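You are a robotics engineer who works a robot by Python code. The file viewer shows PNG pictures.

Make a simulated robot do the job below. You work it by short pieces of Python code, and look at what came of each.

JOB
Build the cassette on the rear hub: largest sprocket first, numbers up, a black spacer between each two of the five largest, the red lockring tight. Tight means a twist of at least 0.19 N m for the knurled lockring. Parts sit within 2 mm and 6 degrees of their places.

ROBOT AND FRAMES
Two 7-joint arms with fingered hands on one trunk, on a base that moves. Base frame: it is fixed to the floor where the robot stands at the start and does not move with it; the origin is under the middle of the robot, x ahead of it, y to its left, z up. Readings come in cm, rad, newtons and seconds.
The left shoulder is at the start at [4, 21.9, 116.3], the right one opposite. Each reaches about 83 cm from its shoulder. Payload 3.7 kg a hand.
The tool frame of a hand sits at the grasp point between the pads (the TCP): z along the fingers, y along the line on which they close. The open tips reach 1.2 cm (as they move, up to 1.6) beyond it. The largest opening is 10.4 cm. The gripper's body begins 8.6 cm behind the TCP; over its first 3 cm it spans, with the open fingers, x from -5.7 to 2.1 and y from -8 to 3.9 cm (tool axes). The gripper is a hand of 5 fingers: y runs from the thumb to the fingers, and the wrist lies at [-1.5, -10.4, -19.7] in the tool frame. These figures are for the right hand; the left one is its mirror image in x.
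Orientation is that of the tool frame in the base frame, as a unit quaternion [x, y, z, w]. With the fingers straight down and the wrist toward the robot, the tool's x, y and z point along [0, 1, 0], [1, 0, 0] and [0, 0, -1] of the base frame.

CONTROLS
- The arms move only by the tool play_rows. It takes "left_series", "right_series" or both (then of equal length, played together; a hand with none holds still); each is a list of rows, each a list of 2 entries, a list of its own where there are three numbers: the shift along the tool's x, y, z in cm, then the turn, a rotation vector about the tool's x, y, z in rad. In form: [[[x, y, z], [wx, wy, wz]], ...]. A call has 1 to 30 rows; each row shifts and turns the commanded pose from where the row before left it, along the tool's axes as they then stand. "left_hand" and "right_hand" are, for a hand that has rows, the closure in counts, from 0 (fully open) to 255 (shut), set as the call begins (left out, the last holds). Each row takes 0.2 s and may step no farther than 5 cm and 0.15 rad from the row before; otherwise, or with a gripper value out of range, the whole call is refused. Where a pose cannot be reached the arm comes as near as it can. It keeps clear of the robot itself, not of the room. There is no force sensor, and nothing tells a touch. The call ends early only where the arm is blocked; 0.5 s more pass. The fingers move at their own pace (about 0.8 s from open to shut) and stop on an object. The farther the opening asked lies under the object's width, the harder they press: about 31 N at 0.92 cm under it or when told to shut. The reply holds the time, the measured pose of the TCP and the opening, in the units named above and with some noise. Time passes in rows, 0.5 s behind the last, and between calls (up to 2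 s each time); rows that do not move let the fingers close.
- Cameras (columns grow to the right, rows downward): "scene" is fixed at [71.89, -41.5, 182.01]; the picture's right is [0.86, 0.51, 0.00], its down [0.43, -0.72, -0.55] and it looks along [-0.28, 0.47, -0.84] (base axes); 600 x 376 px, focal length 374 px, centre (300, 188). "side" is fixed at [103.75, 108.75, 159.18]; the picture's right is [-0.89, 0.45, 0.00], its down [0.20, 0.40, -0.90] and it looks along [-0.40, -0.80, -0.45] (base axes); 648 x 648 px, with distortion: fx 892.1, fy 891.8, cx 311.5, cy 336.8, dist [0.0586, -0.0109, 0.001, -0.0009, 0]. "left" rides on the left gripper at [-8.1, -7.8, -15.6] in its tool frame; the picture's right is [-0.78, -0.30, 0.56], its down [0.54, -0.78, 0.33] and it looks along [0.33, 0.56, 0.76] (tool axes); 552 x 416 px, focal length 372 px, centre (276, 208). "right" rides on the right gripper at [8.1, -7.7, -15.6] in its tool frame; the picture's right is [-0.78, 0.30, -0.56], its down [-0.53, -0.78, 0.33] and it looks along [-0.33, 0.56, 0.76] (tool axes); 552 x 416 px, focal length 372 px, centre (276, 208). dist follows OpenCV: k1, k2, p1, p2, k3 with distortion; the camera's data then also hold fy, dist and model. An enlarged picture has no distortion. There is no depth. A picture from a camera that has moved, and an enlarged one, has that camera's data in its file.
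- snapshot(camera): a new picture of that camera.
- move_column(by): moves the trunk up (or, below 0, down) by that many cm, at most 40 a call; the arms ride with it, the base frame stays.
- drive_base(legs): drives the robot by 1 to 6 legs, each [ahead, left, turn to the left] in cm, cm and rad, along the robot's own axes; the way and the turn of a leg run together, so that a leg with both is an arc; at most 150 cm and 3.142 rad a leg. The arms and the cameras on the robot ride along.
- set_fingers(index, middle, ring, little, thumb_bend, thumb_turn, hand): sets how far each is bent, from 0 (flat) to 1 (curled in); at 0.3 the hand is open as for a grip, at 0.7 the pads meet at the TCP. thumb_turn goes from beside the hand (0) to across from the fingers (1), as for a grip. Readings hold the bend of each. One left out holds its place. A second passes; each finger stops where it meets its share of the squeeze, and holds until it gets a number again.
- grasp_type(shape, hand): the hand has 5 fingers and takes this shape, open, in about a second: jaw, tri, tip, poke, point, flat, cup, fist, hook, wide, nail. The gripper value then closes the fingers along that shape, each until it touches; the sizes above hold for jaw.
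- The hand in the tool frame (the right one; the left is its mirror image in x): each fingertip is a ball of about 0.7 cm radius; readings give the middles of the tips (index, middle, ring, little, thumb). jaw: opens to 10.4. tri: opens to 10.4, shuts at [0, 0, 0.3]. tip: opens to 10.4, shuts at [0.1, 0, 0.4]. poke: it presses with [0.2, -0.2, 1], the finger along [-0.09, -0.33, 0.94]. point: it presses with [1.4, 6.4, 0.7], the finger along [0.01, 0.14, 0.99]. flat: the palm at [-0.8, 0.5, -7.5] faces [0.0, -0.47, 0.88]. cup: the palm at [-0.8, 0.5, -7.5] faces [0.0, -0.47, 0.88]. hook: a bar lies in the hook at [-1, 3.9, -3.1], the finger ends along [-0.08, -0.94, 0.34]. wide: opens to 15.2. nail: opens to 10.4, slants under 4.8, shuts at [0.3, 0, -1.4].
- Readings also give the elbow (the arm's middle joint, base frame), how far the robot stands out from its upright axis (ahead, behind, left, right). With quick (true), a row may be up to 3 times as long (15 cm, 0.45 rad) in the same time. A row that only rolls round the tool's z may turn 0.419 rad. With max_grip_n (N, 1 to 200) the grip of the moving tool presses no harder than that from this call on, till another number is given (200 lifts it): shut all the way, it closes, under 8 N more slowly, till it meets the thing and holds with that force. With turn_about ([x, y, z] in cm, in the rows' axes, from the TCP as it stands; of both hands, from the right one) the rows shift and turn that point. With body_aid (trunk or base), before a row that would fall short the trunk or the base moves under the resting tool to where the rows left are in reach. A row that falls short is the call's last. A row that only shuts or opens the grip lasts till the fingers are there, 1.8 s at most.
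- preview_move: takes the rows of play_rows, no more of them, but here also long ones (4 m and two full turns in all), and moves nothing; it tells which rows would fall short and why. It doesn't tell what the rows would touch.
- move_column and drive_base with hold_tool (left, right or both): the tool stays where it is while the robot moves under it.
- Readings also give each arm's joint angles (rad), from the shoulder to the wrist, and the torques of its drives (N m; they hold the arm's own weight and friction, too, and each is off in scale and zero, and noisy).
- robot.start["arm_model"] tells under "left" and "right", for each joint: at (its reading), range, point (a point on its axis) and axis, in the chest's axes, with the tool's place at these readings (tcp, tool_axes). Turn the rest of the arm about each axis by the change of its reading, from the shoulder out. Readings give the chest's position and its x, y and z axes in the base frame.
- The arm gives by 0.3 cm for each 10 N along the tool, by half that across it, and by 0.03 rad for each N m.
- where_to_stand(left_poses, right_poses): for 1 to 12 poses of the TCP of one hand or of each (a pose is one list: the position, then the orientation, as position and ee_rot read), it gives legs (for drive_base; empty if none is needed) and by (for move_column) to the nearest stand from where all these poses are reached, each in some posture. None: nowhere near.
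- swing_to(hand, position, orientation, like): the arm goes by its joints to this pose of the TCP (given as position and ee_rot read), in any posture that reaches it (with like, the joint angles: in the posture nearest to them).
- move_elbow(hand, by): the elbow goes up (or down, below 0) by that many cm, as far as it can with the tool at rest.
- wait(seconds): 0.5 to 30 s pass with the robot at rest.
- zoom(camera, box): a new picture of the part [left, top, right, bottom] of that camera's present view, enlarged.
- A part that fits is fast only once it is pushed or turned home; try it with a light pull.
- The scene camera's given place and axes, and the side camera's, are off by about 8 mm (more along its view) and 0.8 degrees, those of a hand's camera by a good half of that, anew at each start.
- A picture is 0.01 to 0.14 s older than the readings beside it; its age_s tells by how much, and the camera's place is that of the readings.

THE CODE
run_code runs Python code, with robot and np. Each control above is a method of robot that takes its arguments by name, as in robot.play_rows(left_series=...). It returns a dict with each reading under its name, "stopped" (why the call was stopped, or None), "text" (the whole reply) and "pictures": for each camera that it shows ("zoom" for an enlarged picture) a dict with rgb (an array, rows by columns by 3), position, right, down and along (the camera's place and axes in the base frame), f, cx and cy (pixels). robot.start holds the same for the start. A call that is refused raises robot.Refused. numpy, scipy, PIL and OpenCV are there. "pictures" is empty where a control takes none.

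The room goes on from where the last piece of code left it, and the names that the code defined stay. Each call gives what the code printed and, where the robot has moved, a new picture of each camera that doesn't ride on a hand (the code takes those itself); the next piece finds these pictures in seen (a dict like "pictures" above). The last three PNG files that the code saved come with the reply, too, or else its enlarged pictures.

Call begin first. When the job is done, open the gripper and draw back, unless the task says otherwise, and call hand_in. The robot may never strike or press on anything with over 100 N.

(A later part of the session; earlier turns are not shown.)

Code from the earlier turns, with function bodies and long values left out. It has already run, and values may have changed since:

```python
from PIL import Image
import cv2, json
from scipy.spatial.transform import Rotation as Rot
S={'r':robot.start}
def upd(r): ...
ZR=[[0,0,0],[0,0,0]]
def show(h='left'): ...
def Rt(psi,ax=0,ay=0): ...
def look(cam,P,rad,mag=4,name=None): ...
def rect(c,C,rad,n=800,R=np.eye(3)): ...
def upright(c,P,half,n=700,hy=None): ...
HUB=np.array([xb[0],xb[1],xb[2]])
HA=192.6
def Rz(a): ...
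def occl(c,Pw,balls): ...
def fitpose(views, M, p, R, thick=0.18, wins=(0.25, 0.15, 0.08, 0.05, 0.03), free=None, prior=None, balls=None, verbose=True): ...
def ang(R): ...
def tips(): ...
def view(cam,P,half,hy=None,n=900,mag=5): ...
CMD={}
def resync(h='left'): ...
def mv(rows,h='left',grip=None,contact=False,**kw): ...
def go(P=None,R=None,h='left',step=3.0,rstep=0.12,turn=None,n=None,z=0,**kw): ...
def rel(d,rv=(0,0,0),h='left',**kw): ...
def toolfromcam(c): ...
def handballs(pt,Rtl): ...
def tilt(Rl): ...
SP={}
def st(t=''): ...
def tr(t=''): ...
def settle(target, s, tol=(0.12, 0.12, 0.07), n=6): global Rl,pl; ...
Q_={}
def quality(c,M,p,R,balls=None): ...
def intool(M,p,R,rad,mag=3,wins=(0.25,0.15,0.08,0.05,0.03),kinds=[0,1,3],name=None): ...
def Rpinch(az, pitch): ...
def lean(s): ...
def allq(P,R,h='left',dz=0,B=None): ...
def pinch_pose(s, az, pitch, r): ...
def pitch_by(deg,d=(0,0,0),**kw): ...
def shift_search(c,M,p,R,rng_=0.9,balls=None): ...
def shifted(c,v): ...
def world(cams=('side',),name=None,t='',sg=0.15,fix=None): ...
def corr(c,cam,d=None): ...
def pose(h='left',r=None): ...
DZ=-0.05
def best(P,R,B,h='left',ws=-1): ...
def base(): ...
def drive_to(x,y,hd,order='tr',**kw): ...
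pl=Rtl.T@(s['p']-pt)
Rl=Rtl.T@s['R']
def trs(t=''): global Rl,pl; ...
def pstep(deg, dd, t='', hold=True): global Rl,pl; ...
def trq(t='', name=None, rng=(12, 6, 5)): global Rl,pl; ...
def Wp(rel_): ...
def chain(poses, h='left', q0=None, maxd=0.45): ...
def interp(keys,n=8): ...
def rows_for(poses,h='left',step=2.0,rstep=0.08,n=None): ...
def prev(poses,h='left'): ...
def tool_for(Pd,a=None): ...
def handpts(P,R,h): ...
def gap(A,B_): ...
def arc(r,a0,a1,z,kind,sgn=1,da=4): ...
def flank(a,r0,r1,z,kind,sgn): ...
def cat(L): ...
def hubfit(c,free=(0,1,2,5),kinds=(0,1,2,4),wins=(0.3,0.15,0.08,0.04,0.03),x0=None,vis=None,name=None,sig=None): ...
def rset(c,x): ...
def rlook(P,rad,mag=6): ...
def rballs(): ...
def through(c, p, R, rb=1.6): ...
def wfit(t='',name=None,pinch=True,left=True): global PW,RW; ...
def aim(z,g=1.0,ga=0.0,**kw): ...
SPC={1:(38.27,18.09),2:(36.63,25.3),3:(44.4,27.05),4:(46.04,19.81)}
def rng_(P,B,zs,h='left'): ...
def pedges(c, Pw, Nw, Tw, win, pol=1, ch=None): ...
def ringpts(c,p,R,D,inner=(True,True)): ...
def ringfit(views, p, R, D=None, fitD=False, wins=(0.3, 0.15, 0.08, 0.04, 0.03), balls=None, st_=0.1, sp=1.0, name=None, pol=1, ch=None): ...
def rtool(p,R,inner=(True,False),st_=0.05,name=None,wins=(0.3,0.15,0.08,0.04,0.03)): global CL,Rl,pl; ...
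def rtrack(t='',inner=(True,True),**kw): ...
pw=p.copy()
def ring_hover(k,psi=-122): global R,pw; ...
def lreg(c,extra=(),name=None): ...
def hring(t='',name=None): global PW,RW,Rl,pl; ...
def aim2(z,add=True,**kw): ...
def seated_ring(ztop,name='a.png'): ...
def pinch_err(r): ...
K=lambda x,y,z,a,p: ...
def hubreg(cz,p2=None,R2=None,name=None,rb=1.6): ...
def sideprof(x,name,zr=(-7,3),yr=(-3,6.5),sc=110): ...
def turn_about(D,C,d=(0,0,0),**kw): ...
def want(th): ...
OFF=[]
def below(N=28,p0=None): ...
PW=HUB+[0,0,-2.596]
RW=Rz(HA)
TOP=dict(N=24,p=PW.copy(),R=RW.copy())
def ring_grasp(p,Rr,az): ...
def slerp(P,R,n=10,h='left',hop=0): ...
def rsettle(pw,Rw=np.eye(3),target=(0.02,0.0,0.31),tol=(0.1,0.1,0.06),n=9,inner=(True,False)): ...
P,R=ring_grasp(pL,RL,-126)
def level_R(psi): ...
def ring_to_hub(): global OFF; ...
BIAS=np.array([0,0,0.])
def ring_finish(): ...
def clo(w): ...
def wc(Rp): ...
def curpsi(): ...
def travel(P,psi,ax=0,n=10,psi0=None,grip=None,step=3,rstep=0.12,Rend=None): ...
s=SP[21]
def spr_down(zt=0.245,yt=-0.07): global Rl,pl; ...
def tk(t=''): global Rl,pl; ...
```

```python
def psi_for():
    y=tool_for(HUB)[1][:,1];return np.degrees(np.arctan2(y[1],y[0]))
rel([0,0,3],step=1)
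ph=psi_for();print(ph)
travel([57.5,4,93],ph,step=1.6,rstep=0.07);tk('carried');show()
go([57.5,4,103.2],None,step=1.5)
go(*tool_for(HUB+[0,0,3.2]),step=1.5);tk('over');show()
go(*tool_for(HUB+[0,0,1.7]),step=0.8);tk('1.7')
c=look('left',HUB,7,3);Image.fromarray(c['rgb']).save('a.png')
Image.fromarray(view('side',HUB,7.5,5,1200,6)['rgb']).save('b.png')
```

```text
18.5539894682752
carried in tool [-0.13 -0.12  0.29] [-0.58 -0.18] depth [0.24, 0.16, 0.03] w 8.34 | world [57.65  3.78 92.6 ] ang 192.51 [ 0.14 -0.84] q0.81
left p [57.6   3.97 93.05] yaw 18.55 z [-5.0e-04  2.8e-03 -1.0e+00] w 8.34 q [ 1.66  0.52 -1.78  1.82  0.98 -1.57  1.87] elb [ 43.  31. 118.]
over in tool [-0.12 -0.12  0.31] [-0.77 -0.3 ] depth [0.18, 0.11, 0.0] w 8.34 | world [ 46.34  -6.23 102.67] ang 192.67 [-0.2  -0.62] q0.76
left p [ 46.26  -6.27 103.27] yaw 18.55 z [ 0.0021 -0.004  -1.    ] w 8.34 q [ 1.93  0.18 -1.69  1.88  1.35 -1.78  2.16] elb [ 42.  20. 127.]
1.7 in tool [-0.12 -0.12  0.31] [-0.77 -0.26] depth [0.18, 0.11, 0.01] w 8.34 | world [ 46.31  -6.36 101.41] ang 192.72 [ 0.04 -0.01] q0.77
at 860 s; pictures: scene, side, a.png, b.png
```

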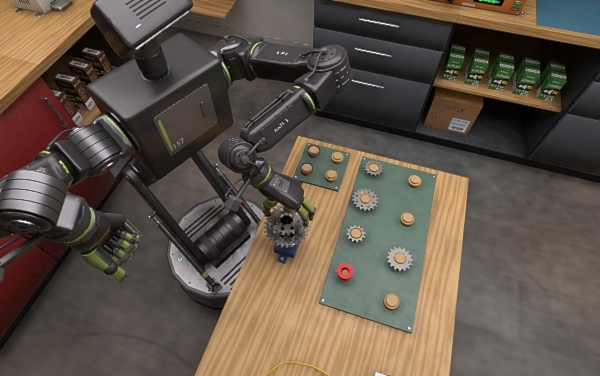

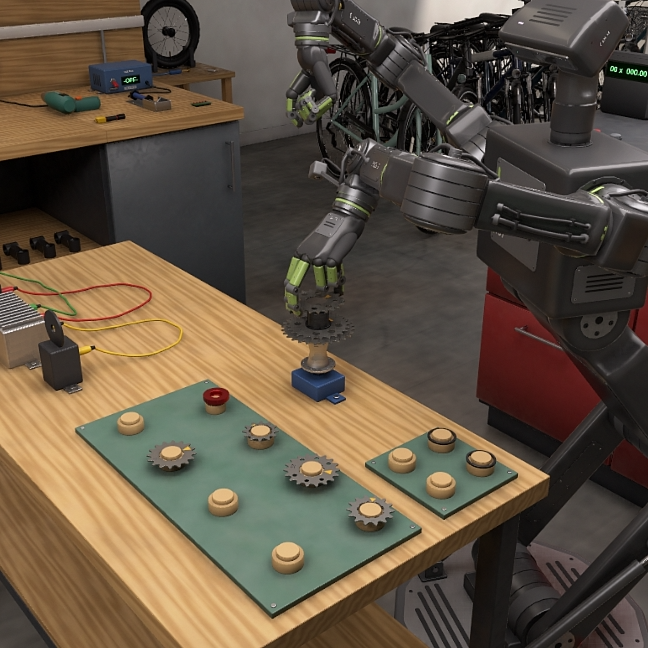

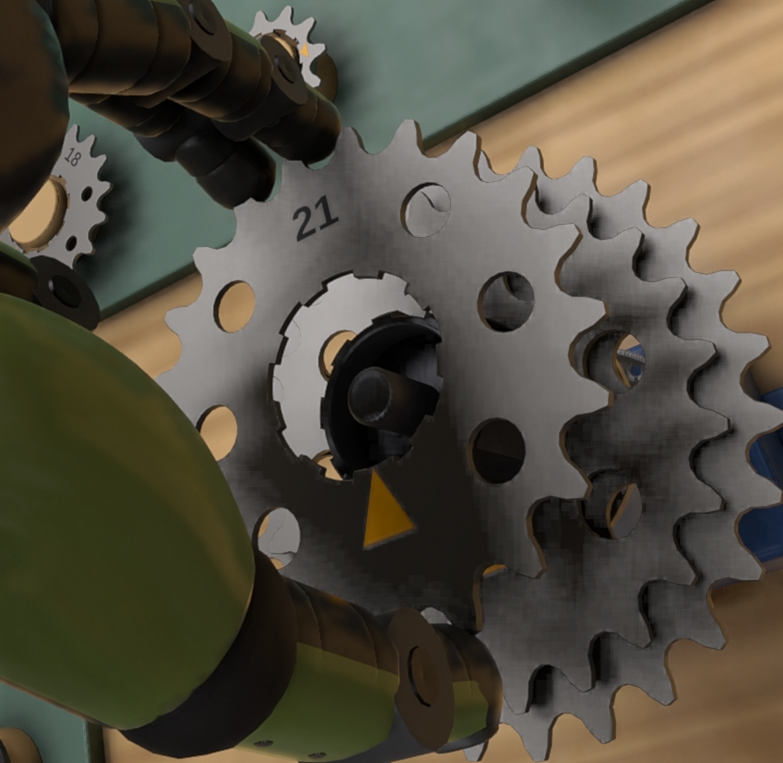

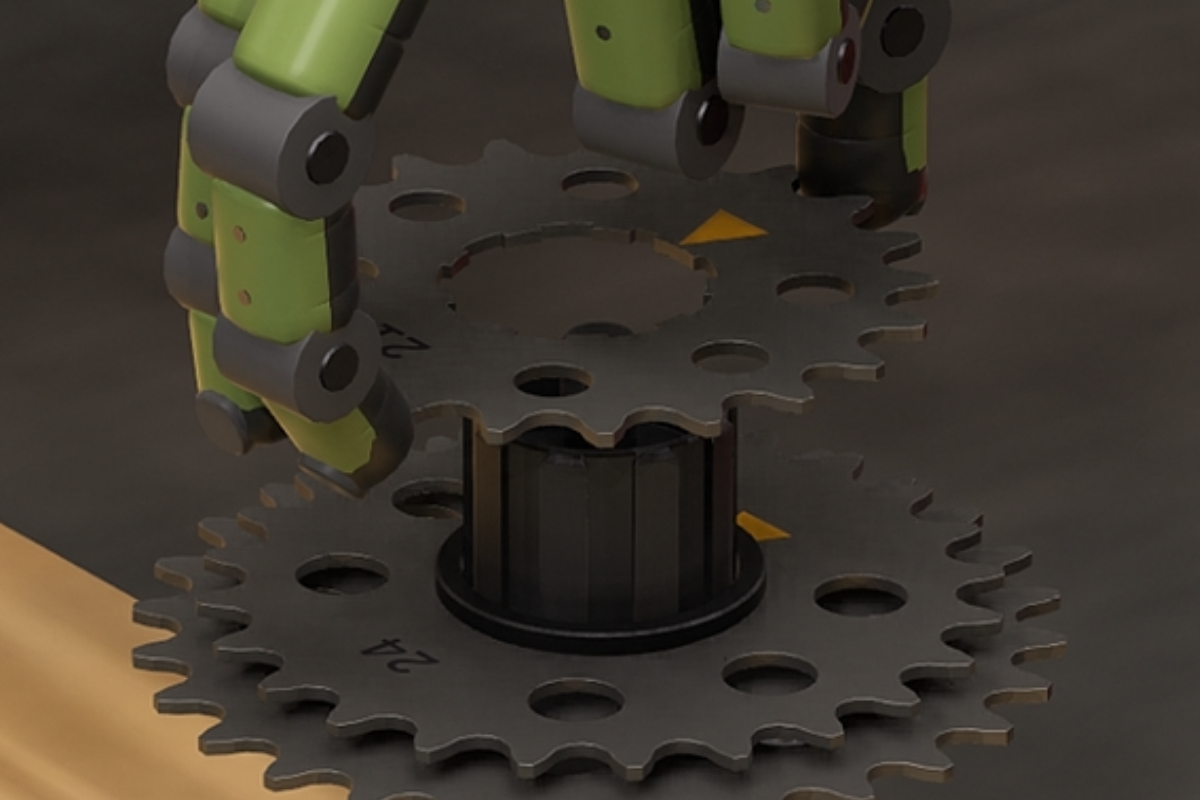

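```python
STACK={28:(HUB+[0.0,0.0,-3.096],Rz(HA)),24:(TOP['p'].copy(),TOP['R'].copy())}
def hidden(c,Pw,p,R,rad):
    n=R[:,2];d=Pw-c['position'];t=((p-c['position'])@n)/(d@n);X=c['position']+d*t[:,None]-p;return (t<0.999)&(np.linalg.norm(X,axis=1)<rad)
def lreg2(c,ph,Rh,rad,Ns=None):
    pt,Rtl=toolfromcam(c);B=handballs(pt,Rtl);out=[]
    for N in (Ns or list(STACK)[-2:]):
        p0,R0=STACK[N];M=SP[N]['M'];Pw=p0+M[0]@R0.T
        k=(M[2]!=2)&(np.hypot(M[0][:,0],M[0][:,1])>2.25)&~hidden(c,Pw,ph,Rh,rad+0.45)&~hidden(c,Pw,HUB,np.eye(3),2.0)&~hidden(c,Pw,HUB-[0,0,1.2],np.eye(3),2.0)&occl(c,Pw,B)
        for N2 in STACK:
            if N2<N: k&=~hidden(c,Pw,STACK[N2][0],np.eye(3),SP[N2]['Rp']+0.4)
        if k.sum()<40: continue
        M=tuple(m[k] for m in M);v=shift_search(c,M,p0,R0,0.45)
        p2,R2,_=fitpose([(c,'top',[0,1,3],0)],M,p0+v,R0,wins=(0.08,0.05,0.03),prior=np.array([.3,.3,.3,0.002,0.002,0.01]),verbose=False)
        out.append((p0-p2,quality(c,M,p2,R2),k.sum(),(ang(R2)-ang(R0)+180)%360-180))
    return out
def hspr(t='',name=None):
    global PW,RW,pl,Rl
    M=s['M'];pt,Rtl=pose();p_=pt+Rtl@pl
    c=look('left',(p_+STACK[28][0])/2,7.2,4);pt,Rtl=toolfromcam(c);B=handballs(pt,Rtl)
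    p1,R1,_=fitpose([(c,'top',[0,1,3],0)],M,pt+Rtl@pl,Rtl@Rl,wins=(0.15,0.08,0.05,0.03),balls=B,verbose=False);q1=quality(c,M,p1,R1,B)
    if q1<0.45: pl,Rl,p1,R1,_=intool(M,pt+Rtl@pl,Rtl@Rl,s['Rp']+1);p1,R1=pt+Rtl@pl,Rtl@Rl
    pl,Rl=Rtl.T@(p1-pt),Rtl.T@R1
    o=lreg2(c,p1,R1,s['Rp']);w=np.array([x[1]**3*x[2] for x in o]);v=(np.array([x[0] for x in o])*w[:,None]).sum(0)/w.sum()
    cs=look('side',p1+v,s['Rp']+1.2,6);B=[(x+v,r) for x,r in B]
    vs=shift_search(cs,M,p1+v,R1,0.45,B);p3,R3,_=fitpose([(cs,'both',[0,1,3],0)],M,p1+v+vs,R1,wins=(0.08,0.05,0.03),balls=B,verbose=False,prior=np.array([.3,.3,.3,.004,.004,.03]));q3=quality(cs,M,p3,R3,B)
    A=np.zeros((3,3));b=np.zeros(3)
    for p,o_ in((p1+v,c['position']+v),(p3,cs['position'])):
        d=p-o_;d/=np.linalg.norm(d);Pm=np.eye(3)-np.outer(d,d);A+=Pm;b+=Pm@p
    PW=np.linalg.solve(A,b);a=(ang(R1)%360+ang(R3)%360)/2;RW=Rz(a-ang(R1))@R1
    n=Rl[:,2];tp=tips();f=lambda x,y:pl[2]-(n[0]*(x-pl[0])+n[1]*(y-pl[1]))/n[2]
    print(t,'tool',pl.round(2),tilt(Rl),[round(float(tp[i,2]-DZ-f(tp[i,0],tp[i,1]*s['Rp']/(s['Rp']+.7))),2) for i in(0,1,4)],'| L',(p1+v-HUB).round(2),'S',(p3-HUB).round(2),'| REL',(PW-HUB).round(3),tilt(RW),'dang %.2f (l %.2f s %.2f)'%(a-HA,ang(R1)%360-HA,ang(R3)%360-HA),'q %.2f %.2f'%(q1,q3),[(x[0].round(2).tolist(),round(x[1],2),round(x[3],1)) for x in o])
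    if name:
        cz=look('left',p1,2.8,6);a_=rect(shifted(cz,v),HUB,2.5,700);u=upright(cs,PW,s['Rp']+1,1000,(s['Rp']+1)*0.7)['rgb']
        Image.fromarray(np.concatenate([(255*(a_/255.)**0.7).astype(np.uint8),cv2.resize(u,(1000,700))],1)).save(name)
def fixang(z,g=1.0,**kw):
    # correct turn and tilt about the part's centre while going to height z
    D=Rz(HA)@RW.T;rv=Rot.from_matrix(D).as_rotvec()*g;D=Rot.from_rotvec(rv).as_matrix();p0,R0=CMD['left'][:2]
    OFF.append(PW-p0);m=np.mean(OFF[-5:],0);return go(HUB+BIAS+[0,0,z]-m,D@R0,contact=True,**kw)
OFF=[];hspr('1.7')
fixang(1.0,step=0.4);hspr('1.0')
aim2(0.5,step=0.3);hspr('0.5','a.png')
```

```text
1.7 tool [-0.11 -0.11  0.31] [-0.8  -0.28] [0.18, 0.1, 0.0] | L [ 0.23 -0.18  1.7 ] S [0.32 0.01 1.69] | REL [ 0.247 -0.126  1.621] [ 0.03 -0.05] dang 0.17 (l 0.13 s 0.21) q 0.77 0.58 [([0.15, 0.04, 0.04], 0.97, np.float64(-0.4)), ([0.15, 0.01, 0.06], 0.94, np.float64(-0.0))]
1.0 tool [-0.12 -0.11  0.31] [-0.81 -0.32] [0.13, 0.16, -0.0] | L [-0.1   0.02  1.06] S [-0.01  0.19  1.07] | REL [-0.077  0.056  0.997] [-0.02 -0.05] dang 0.05 (l 0.04 s 0.06) q 0.81 0.62 [([0.1, -0.03, 0.09], 0.99, np.float64(-0.3)), ([0.09, -0.06, 0.11], 0.97, np.float64(0.1))]
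0.5 tool [-0.13 -0.12  0.3 ] [-0.79 -0.27] [0.14, 0.17, 0.01] | L [-0.04  0.03  0.54] S [0.04 0.18 0.53] | REL [-0.019  0.073  0.471] [0.05 0.03] dang -0.14 (l -0.21 s -0.07) q 0.80 0.64 [([-0.04, -0.0, 0.15], 0.98, np.float64(-0.4)), ([-0.04, -0.03, 0.17], 0.99, np.float64(-0.1))]
at 862 s; pictures: scene, side, a.png
```

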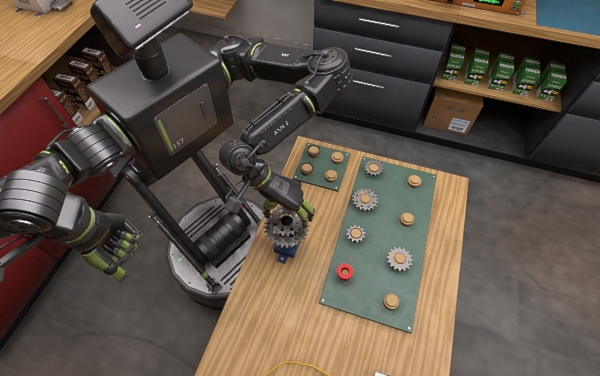

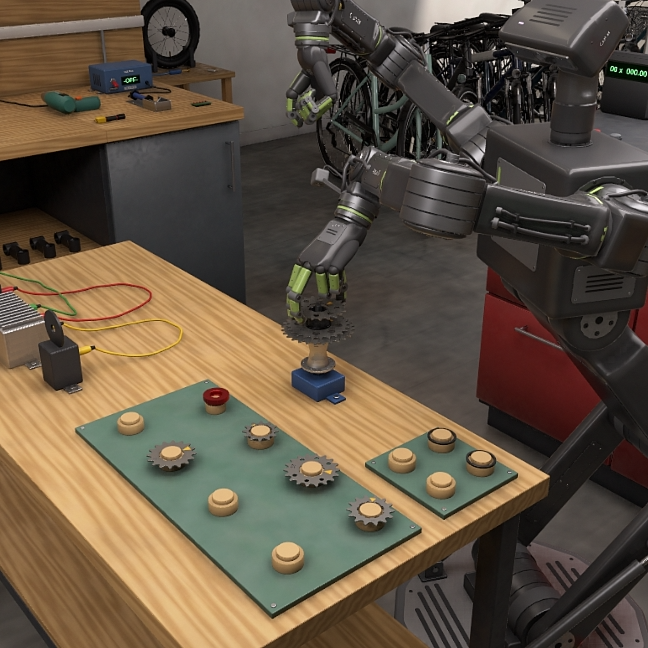

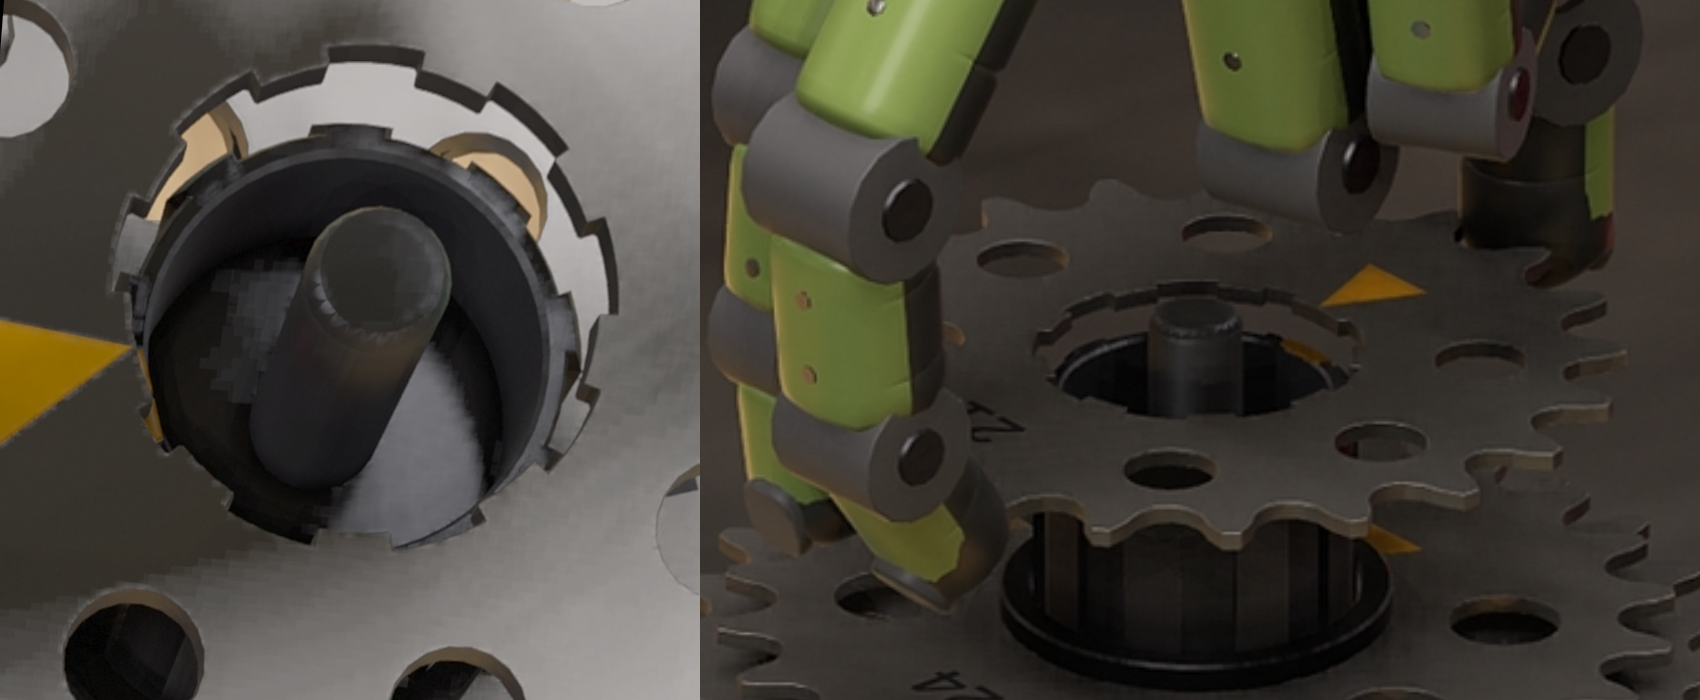

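```python
aim2(0.0,step=0.17);hspr('0.0','a.png')
```

```text
0.0 tool [-0.13 -0.12  0.29] [ 0.7  -0.18] [0.17, 0.15, 0.0] | L [-0.02  0.    0.11] S [0.06 0.15 0.11] | REL [0.004 0.042 0.048] [-0.33  1.43] dang -0.10 (l -0.12 s -0.09) q 0.80 0.62 [([0.07, -0.11, 0.07], 0.98, np.float64(-0.4)), ([0.07, -0.14, 0.09], 0.98, np.float64(-0.0))]
at 863 s; pictures: scene, side, a.png
```

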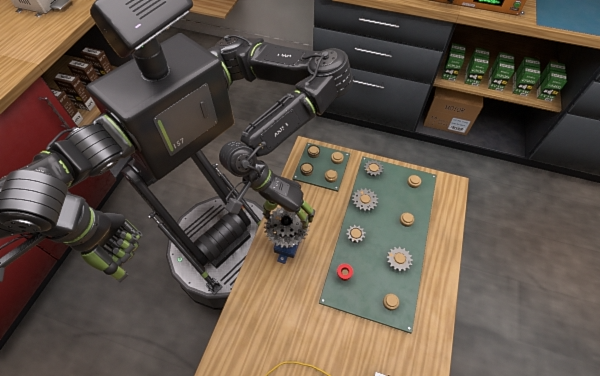

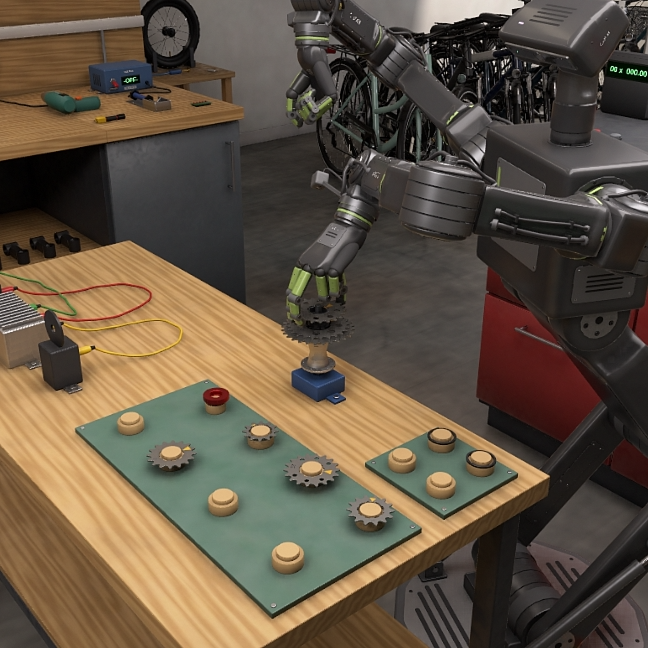

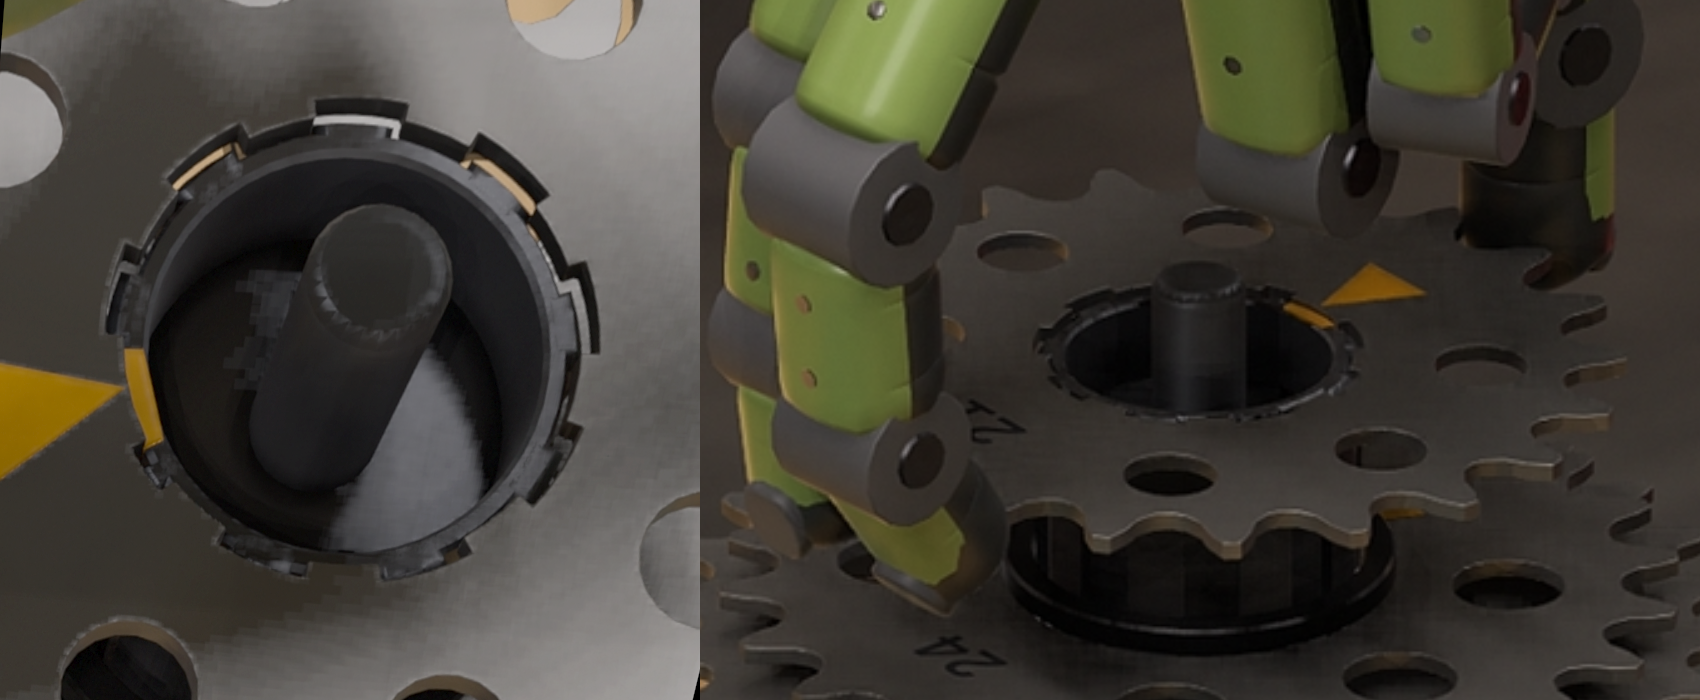

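```python
BIAS=np.array([-0.01,-0.06,0]);aim2(-0.25,add=False,step=0.13);hspr('-0.25','a.png')
```

```text
-0.25 tool [-0.11 -0.15  0.29] [-1.57 -0.1 ] [0.13, 0.18, 0.01] | L [-0.01 -0.05 -0.12] S [ 0.06  0.09 -0.11] | REL [ 0.006 -0.015 -0.166] [ 0.42 -0.7 ] dang -0.33 (l -0.41 s -0.25) q 0.81 0.61 [([0.15, 0.02, -0.03], 0.98, np.float64(-0.5)), ([0.15, -0.01, -0.0], 0.95, np.float64(-0.1))]
at 863 s; pictures: scene, side, a.png
```

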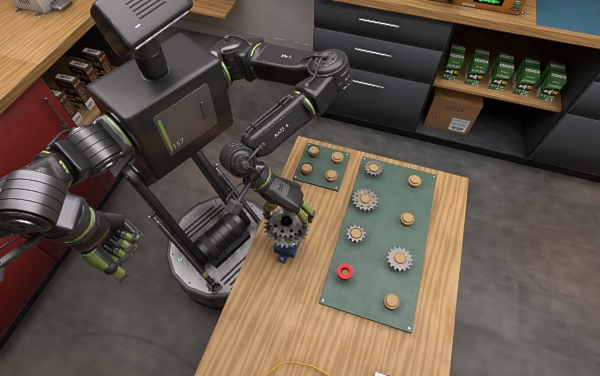

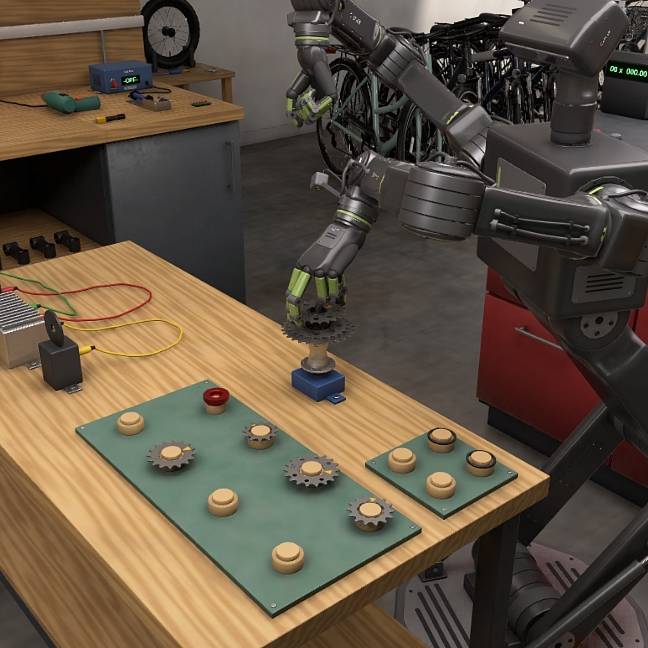

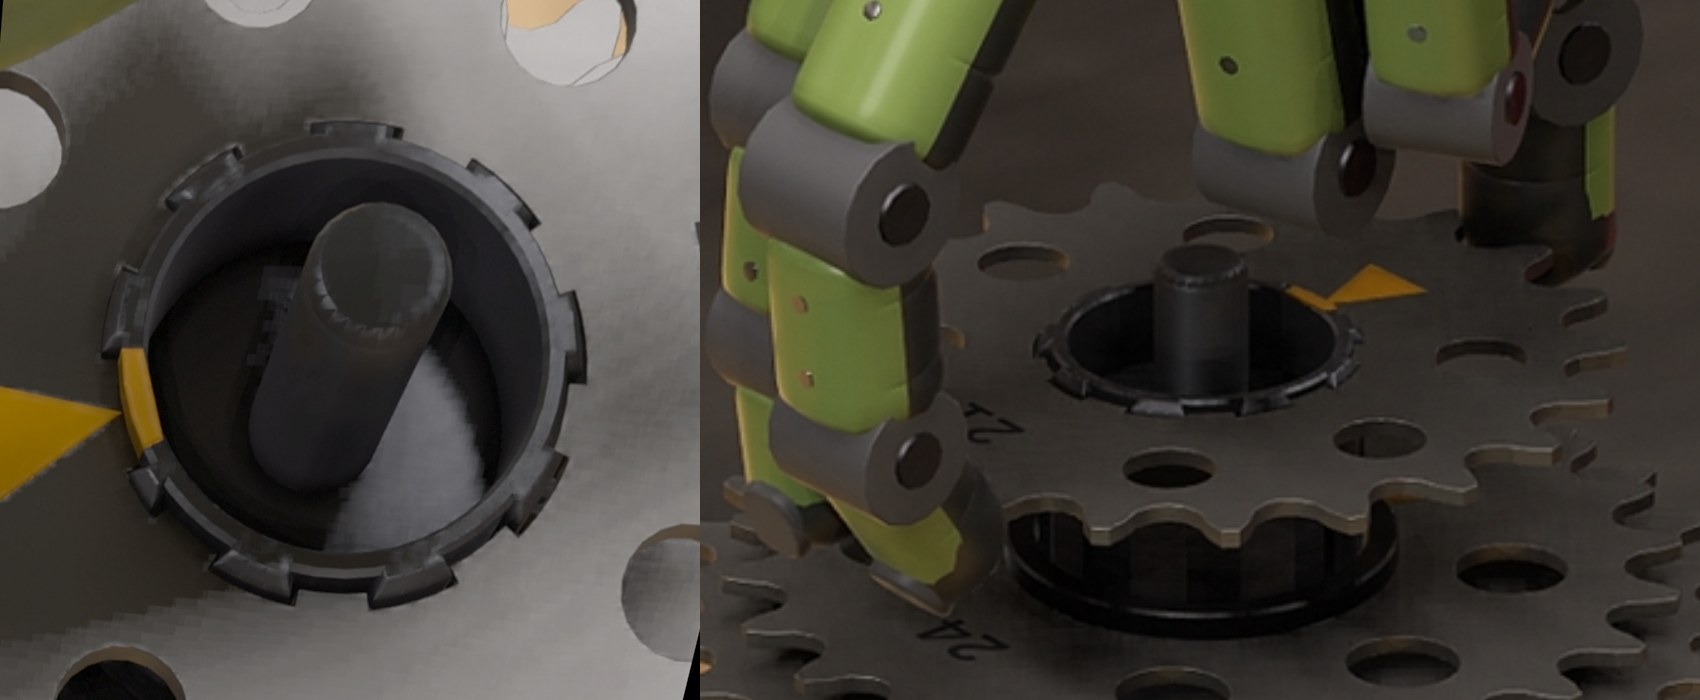

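```python
def seated_spr(N,z,name='a.png'):
    global TOP
    t=SP[N];M=t['M'];k=np.hypot(M[0][:,0],M[0][:,1])>2.0;M=tuple(m[k] for m in M);p=HUB+[0,0,z]
    c=look('left',p,7.2,4);cs=look('side',p,7,6);B=handballs(*pose())+[(HUB+[0,0,-x],1.8) for x in np.arange(0.3,-z-0.9,0.4)]
    p1,R1,_=fitpose([(c,'top',[0,1,2,3],0)],M,p+shift_search(c,M,p,Rz(HA),0.5,B),Rz(HA),wins=(0.1,0.06,0.04,0.03),balls=B,verbose=False)
    p3,R3,_=fitpose([(cs,'both',[0,1,3],0)],M,p+shift_search(cs,M,p,Rz(HA),0.4,B),Rz(HA),wins=(0.08,0.05,0.03),balls=B,verbose=False,prior=np.array([.02,.02,.3,.05,.05,.03]))
    print('seated',N,'side',(p3-HUB).round(3),tilt(R3),'%.2f'%(ang(R3)%360-HA),'q%.2f'%quality(cs,M,p3,R3,B),'| left tilt',tilt(R1),'%.2f'%(ang(R1)%360-HA),'q%.2f'%quality(c,M,p1,R1,B))
    R_=Rz((ang(R1)%360+ang(R3)%360)/2);pz=np.array([p3[0],p3[1],HUB[2]+z]);STACK[N]=(pz,R_);TOP=dict(N=N,p=pz,R=R_)
    Image.fromarray(upright(cs,HUB+[0,0,-2],6.5,1200,4)['rgb']).save(name)
BIAS=np.array([-0.01,-0.04,0])
aim2(-0.9,add=False,step=0.22);hspr('-0.9')
aim2(-1.55,add=False,step=0.22);hspr('-1.55')
mv([ZR]*3,grip=clo(wc(s['Rp'])+1.3),contact=True);rel([0,0,6],step=1.5)
seated_spr(21,-2.096)
```

```text
-0.9 tool [-0.11 -0.16  0.27] [0.1  0.09] [0.15, 0.16, 0.03] | L [-0.02 -0.05 -0.85] S [ 0.07  0.13 -0.87] | REL [ 0.    -0.001 -0.936] [0.06 0.95] dang 0.36 (l 0.37 s 0.36) q 0.80 0.61 [([0.12, -0.03, 0.15], 0.97, np.float64(-0.4)), ([0.12, -0.07, 0.17], 0.98, np.float64(-0.0))]
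-1.55 tool [-0.14 -0.14  0.3 ] [-0.79 -0.04] [0.12, 0.1, -0.0] | L [-0.03 -0.06 -1.54] S [ 0.02  0.07 -1.56] | REL [-0.02  -0.017 -1.604] [0.27 0.1 ] dang 0.18 (l 0.24 s 0.11) q 0.76 0.55 [([0.04, -0.01, 0.21], 0.95, np.float64(-0.4)), ([0.04, -0.04, 0.23], 0.96, np.float64(0.1))]
seated 21 side [-0.022 -0.006 -2.071] [0.15 0.21] 0.02 q0.65 | left tilt [0.11 0.17] 0.02 q0.88
at 868 s; pictures: scene, side, a.png
```

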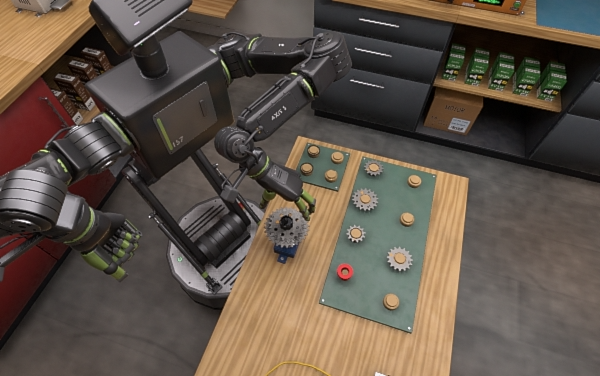

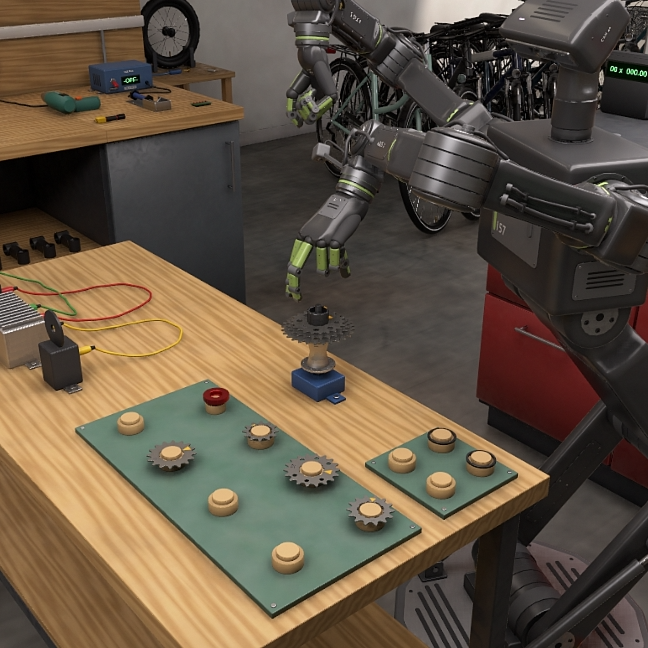

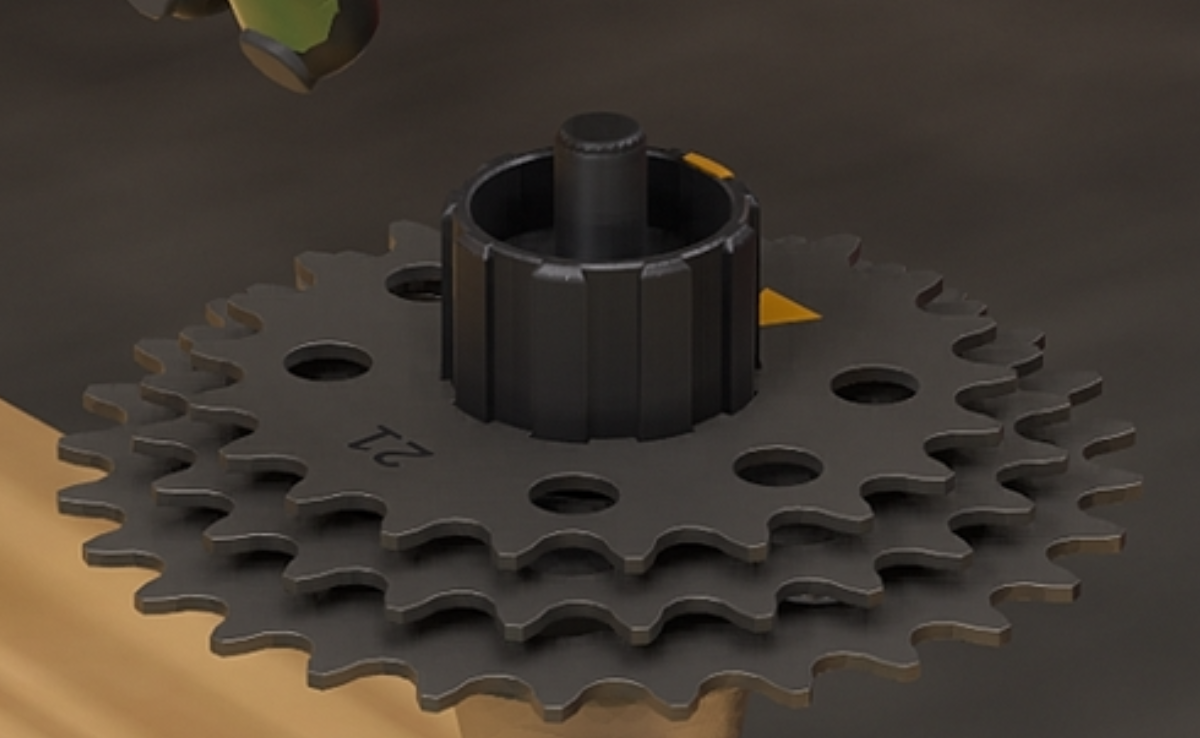

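```python
resync('left');rel([0,0,6],step=3)
drive_to(4.5,-10,0.1,order='rt');show();show('right')
def ring_hover(k,psi=-122):
    global pw,R
    R=Rt(psi,-1.7);C=np.array([*SPC[k],87.9])
    travel(C+[0,0,17],psi,-1.7,grip=118)
    go(C+[0,0,4.5],R,step=2.5,grip=118,max_grip_n=2);show()
    c=look('left',C,3.2,4);cs=look('side',C,3.2,6);B=handballs(*pose())
    pw,_,_,sh,q=ringfit([(c,0.3,(True,False)),(cs,0,(True,False))],C,np.eye(3),balls=B,st_=0.003);print(pw,sh[0].round(2),q)
    go(pw+[0,0,1.7],R,step=1.5);p2,_,q=rtool(pw,np.eye(3),st_=0.003);print(pl,q)
    rel(R@(pl-[0.02,0,0.36]),step=0.5,contact=True,grip=133)
    rsettle(pw,target=(0.02,0,0.33),tol=(0.1,0.1,0.055));st()
    mv([ZR]*2,grip=148,contact=True);rtrack('pre',inner=(True,False),name='a.png')
ring_hover(2)
```

```text
base [  4.28  -10.11    0.093] chest [4.49, -10.47, 116.27]
left p [ 47.17  -5.73 110.78] yaw 35.48 z [ 0.0025 -0.0126 -0.9999] w 9.58 q [ 2.13  0.19 -1.68  1.82  1.53 -1.76  2.07] elb [ 33.  19. 132.]
right p [ 47.21 -38.2  120.94] yaw 178.49 z [ 0.6488  0.2403 -0.722 ] w 0.02 q [ 2.52  1.12 -1.87  1.76 -0.96  1.85  0.69] elb [ 23. -58. 129.]
left p [36.72 25.55 92.48] yaw -121.94 z [-0.0162 -0.0203 -0.9997] w 5.58 q [ 1.45  1.23 -1.57  1.69  2.17 -1.6  -1.79] elb [ 16.  43. 115.]
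[36.57255706 25.31535287 87.88200593] [-0.06  0.06 -0.15] [0.98, 0.89]
[-0.10641418 -0.04011408  1.76509512] 0.93
  settle [ 0.07  -0.126  0.327] [-0.18  1.3 ] 0.9
  settle [ 0.143 -0.069  0.158] [-0.17  1.27] 0.88
  settle [ 0.053 -0.089  0.387] [-0.12  1.36] 0.9
  settle [ 0.029 -0.026  0.303] [-0.15  1.33] 0.87
 w 4.99 p [36.6, 25.34, 87.81] tips [[-0.86, 3.21, 0.5], [0.87, 3.27, 0.48], [2.49, -0.73, -5.54], [-0.03, -3.31, 0.3]] bend [0.5, 0.5, 0.95, 0.96, 0.52, 1.0]
pre in tool [ 0.012 -0.027  0.184] [0.11 1.02] world [36.67 25.56 87.95] [0.39 0.15] q 0.87 w 4.31 [[-0.77, 2.85, 0.46], [0.87, 2.91, 0.37], [0.02, -2.9, 0.26]]
at 886 s; pictures: scene, side, a.png
```

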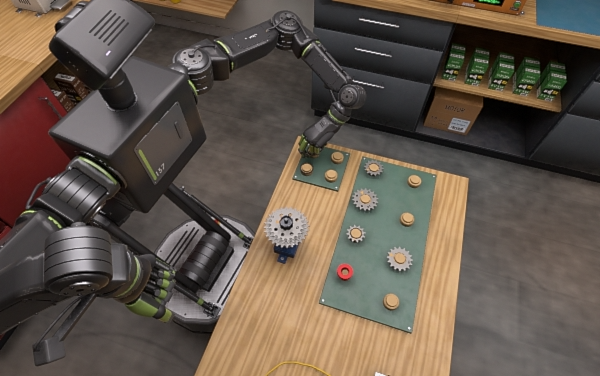

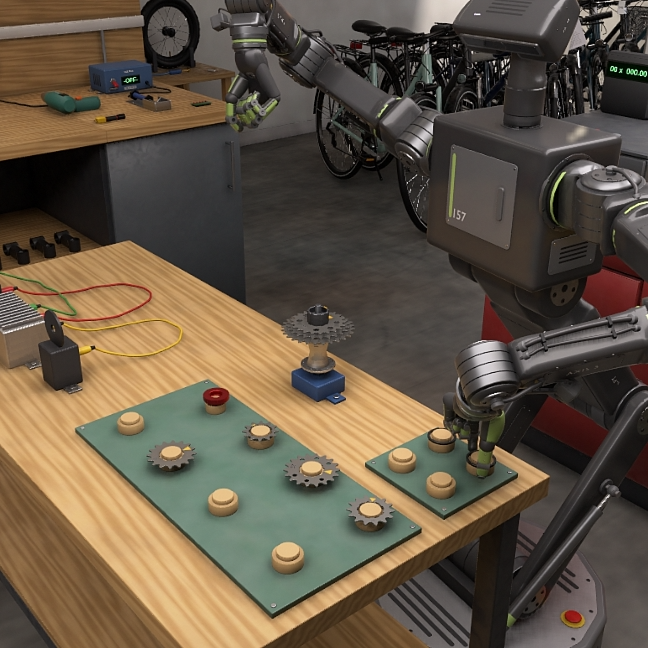

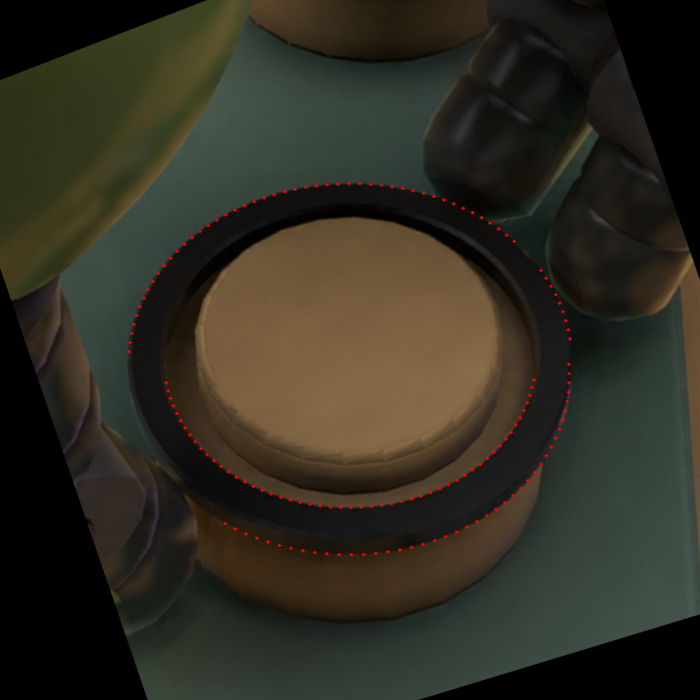

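```python
def ring_grip():
    rsettle(pw,target=(0.02,0,0.33),tol=(0.12,0.12,0.06))
    mv([ZR]*4,grip=171,contact=True,max_grip_n=2);rtrack('171',inner=(True,False))
    upd(robot.wait(seconds=1));rtrack('wait',inner=(True,False))
    rel([0,0,0.3],contact=True);rtrack('up',inner=(True,False),name='a.png')
ring_grip()
```

```text
settle [ 0.019 -0.023  0.195] [-0.12  1.3 ] 0.85
  settle [-0.015  0.039  0.363] [-0.14  1.31] 0.88
171 in tool [-0.022 -0.055  0.253] [-0.78  0.96] world [36.6  25.54 87.89] [-0.32  0.66] q 0.88 w 3.83 [[-0.88, 2.56, 0.4], [0.94, 2.49, 0.36], [0.0, -2.69, 0.23]]
wait in tool [-0.036 -0.048  0.263] [-1.95  1.18] world [36.59 25.55 87.89] [-1.43  1.09] q 0.89 w 3.82 [[-0.88, 2.56, 0.4], [0.94, 2.49, 0.36], [0.0, -2.69, 0.23]]
up in tool [-0.03  -0.032  0.324] [0.09 1.08] world [36.57 25.41 88.14] [0.26 0.25] q 0.74 w 3.59 [[-0.88, 2.56, 0.4], [0.86, 2.6, 0.46], [0.0, -2.69, 0.23]]
at 890 s; pictures: scene, side, a.png
```

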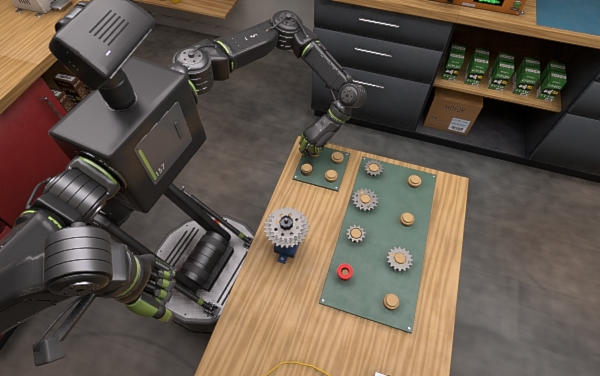

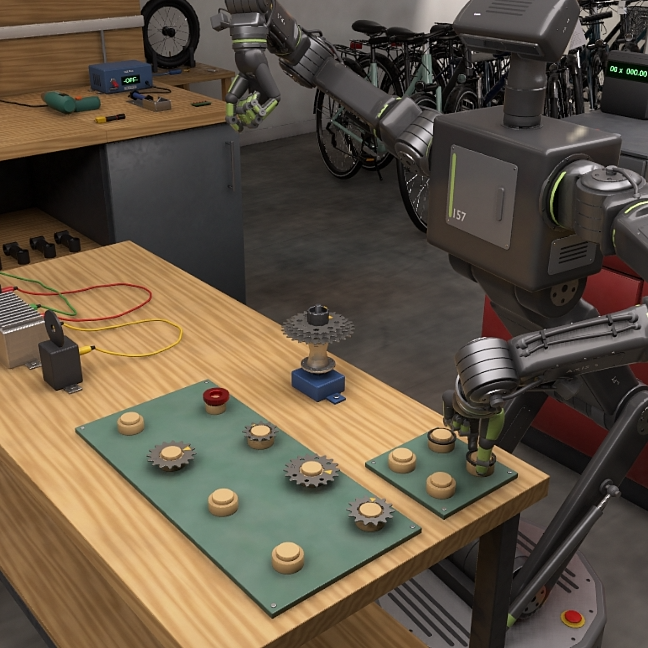

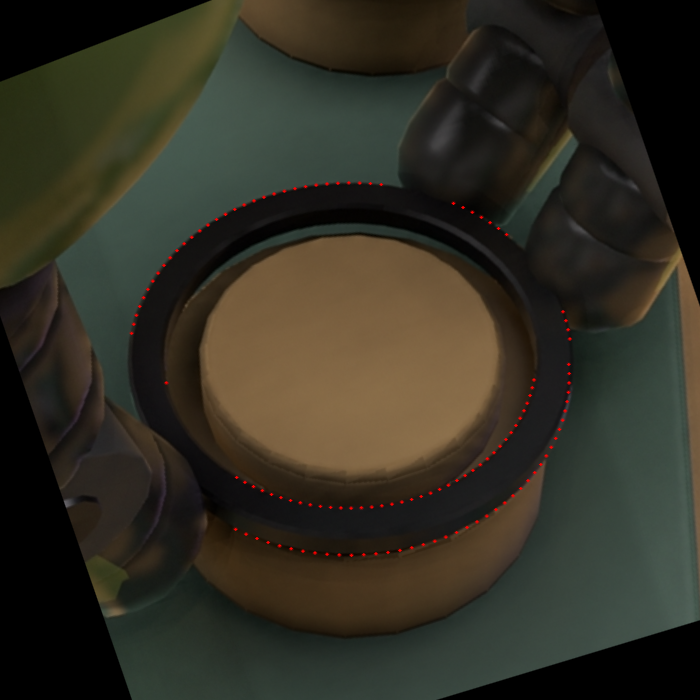

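```python
rel([0,0,1.5],step=0.5);rtrack('lift');rel([0,0,1.5],step=1)
go([48,12,91.5],None,step=1.5);rtrack('inboard')
BIAS=np.array([-0.01,-0.02,0]);ring_to_hub()
```

```text
lift in tool [-0.047 -0.011  0.353] [2.05 1.36] world [36.57 25.55 89.68] [ 1.8  -1.19] q 0.92 w 3.56 [[-0.88, 2.56, 0.4], [0.86, 2.6, 0.46], [0.0, -2.69, 0.23]]
inboard in tool [-0.072 -0.047  0.291] [-0.1   0.99] world [47.92 11.95 91.06] [0.18 0.62] q 0.93 w 3.61 [[-0.88, 2.56, 0.4], [0.89, 2.48, 0.34], [0.0, -2.69, 0.23]]
over in tool [-0.071 -0.053  0.289] [-0.2   0.71] world [ 46.39  -6.09 102.99] [-0.12  0.52] q 0.78 w 3.61 [[-0.88, 2.56, 0.4], [0.89, 2.48, 0.34], [0.0, -2.69, 0.23]]
1.5 in tool [-0.07 -0.05  0.29] [-0.03  1.06] | left rel [0.229 0.159 1.33 ] q [0.79] reg [-0.03 -0.05  0.02] 0.94 | REL [0.221 0.177 1.386] [-0.15 -0.95] [0.78, 0.64] [ 0.    0.01 -0.02] w 3.61
0.9 in tool [-0.08 -0.06  0.28] [0.12 1.1 ] | left rel [-0.142 -0.113  0.873] q [0.83] reg [ 0.07 -0.02  0.03] 0.91 | REL [-0.138 -0.109  0.92 ] [-0.16 -0.97] [0.8, 0.61] [-0.01  0.01 -0.02] w 3.61
0.45 in tool [-0.07 -0.05  0.29] [0.43 0.94] | left rel [-0.228 -0.078  0.494] q [0.77] reg [0.09 0.03 0.12] 0.92 | REL [-0.225 -0.07   0.548] [ 0.28 -0.89] [0.76, 0.58] [-0.01  0.01 -0.02] w 3.61
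at 902 s; pictures: scene, side, a.png
```

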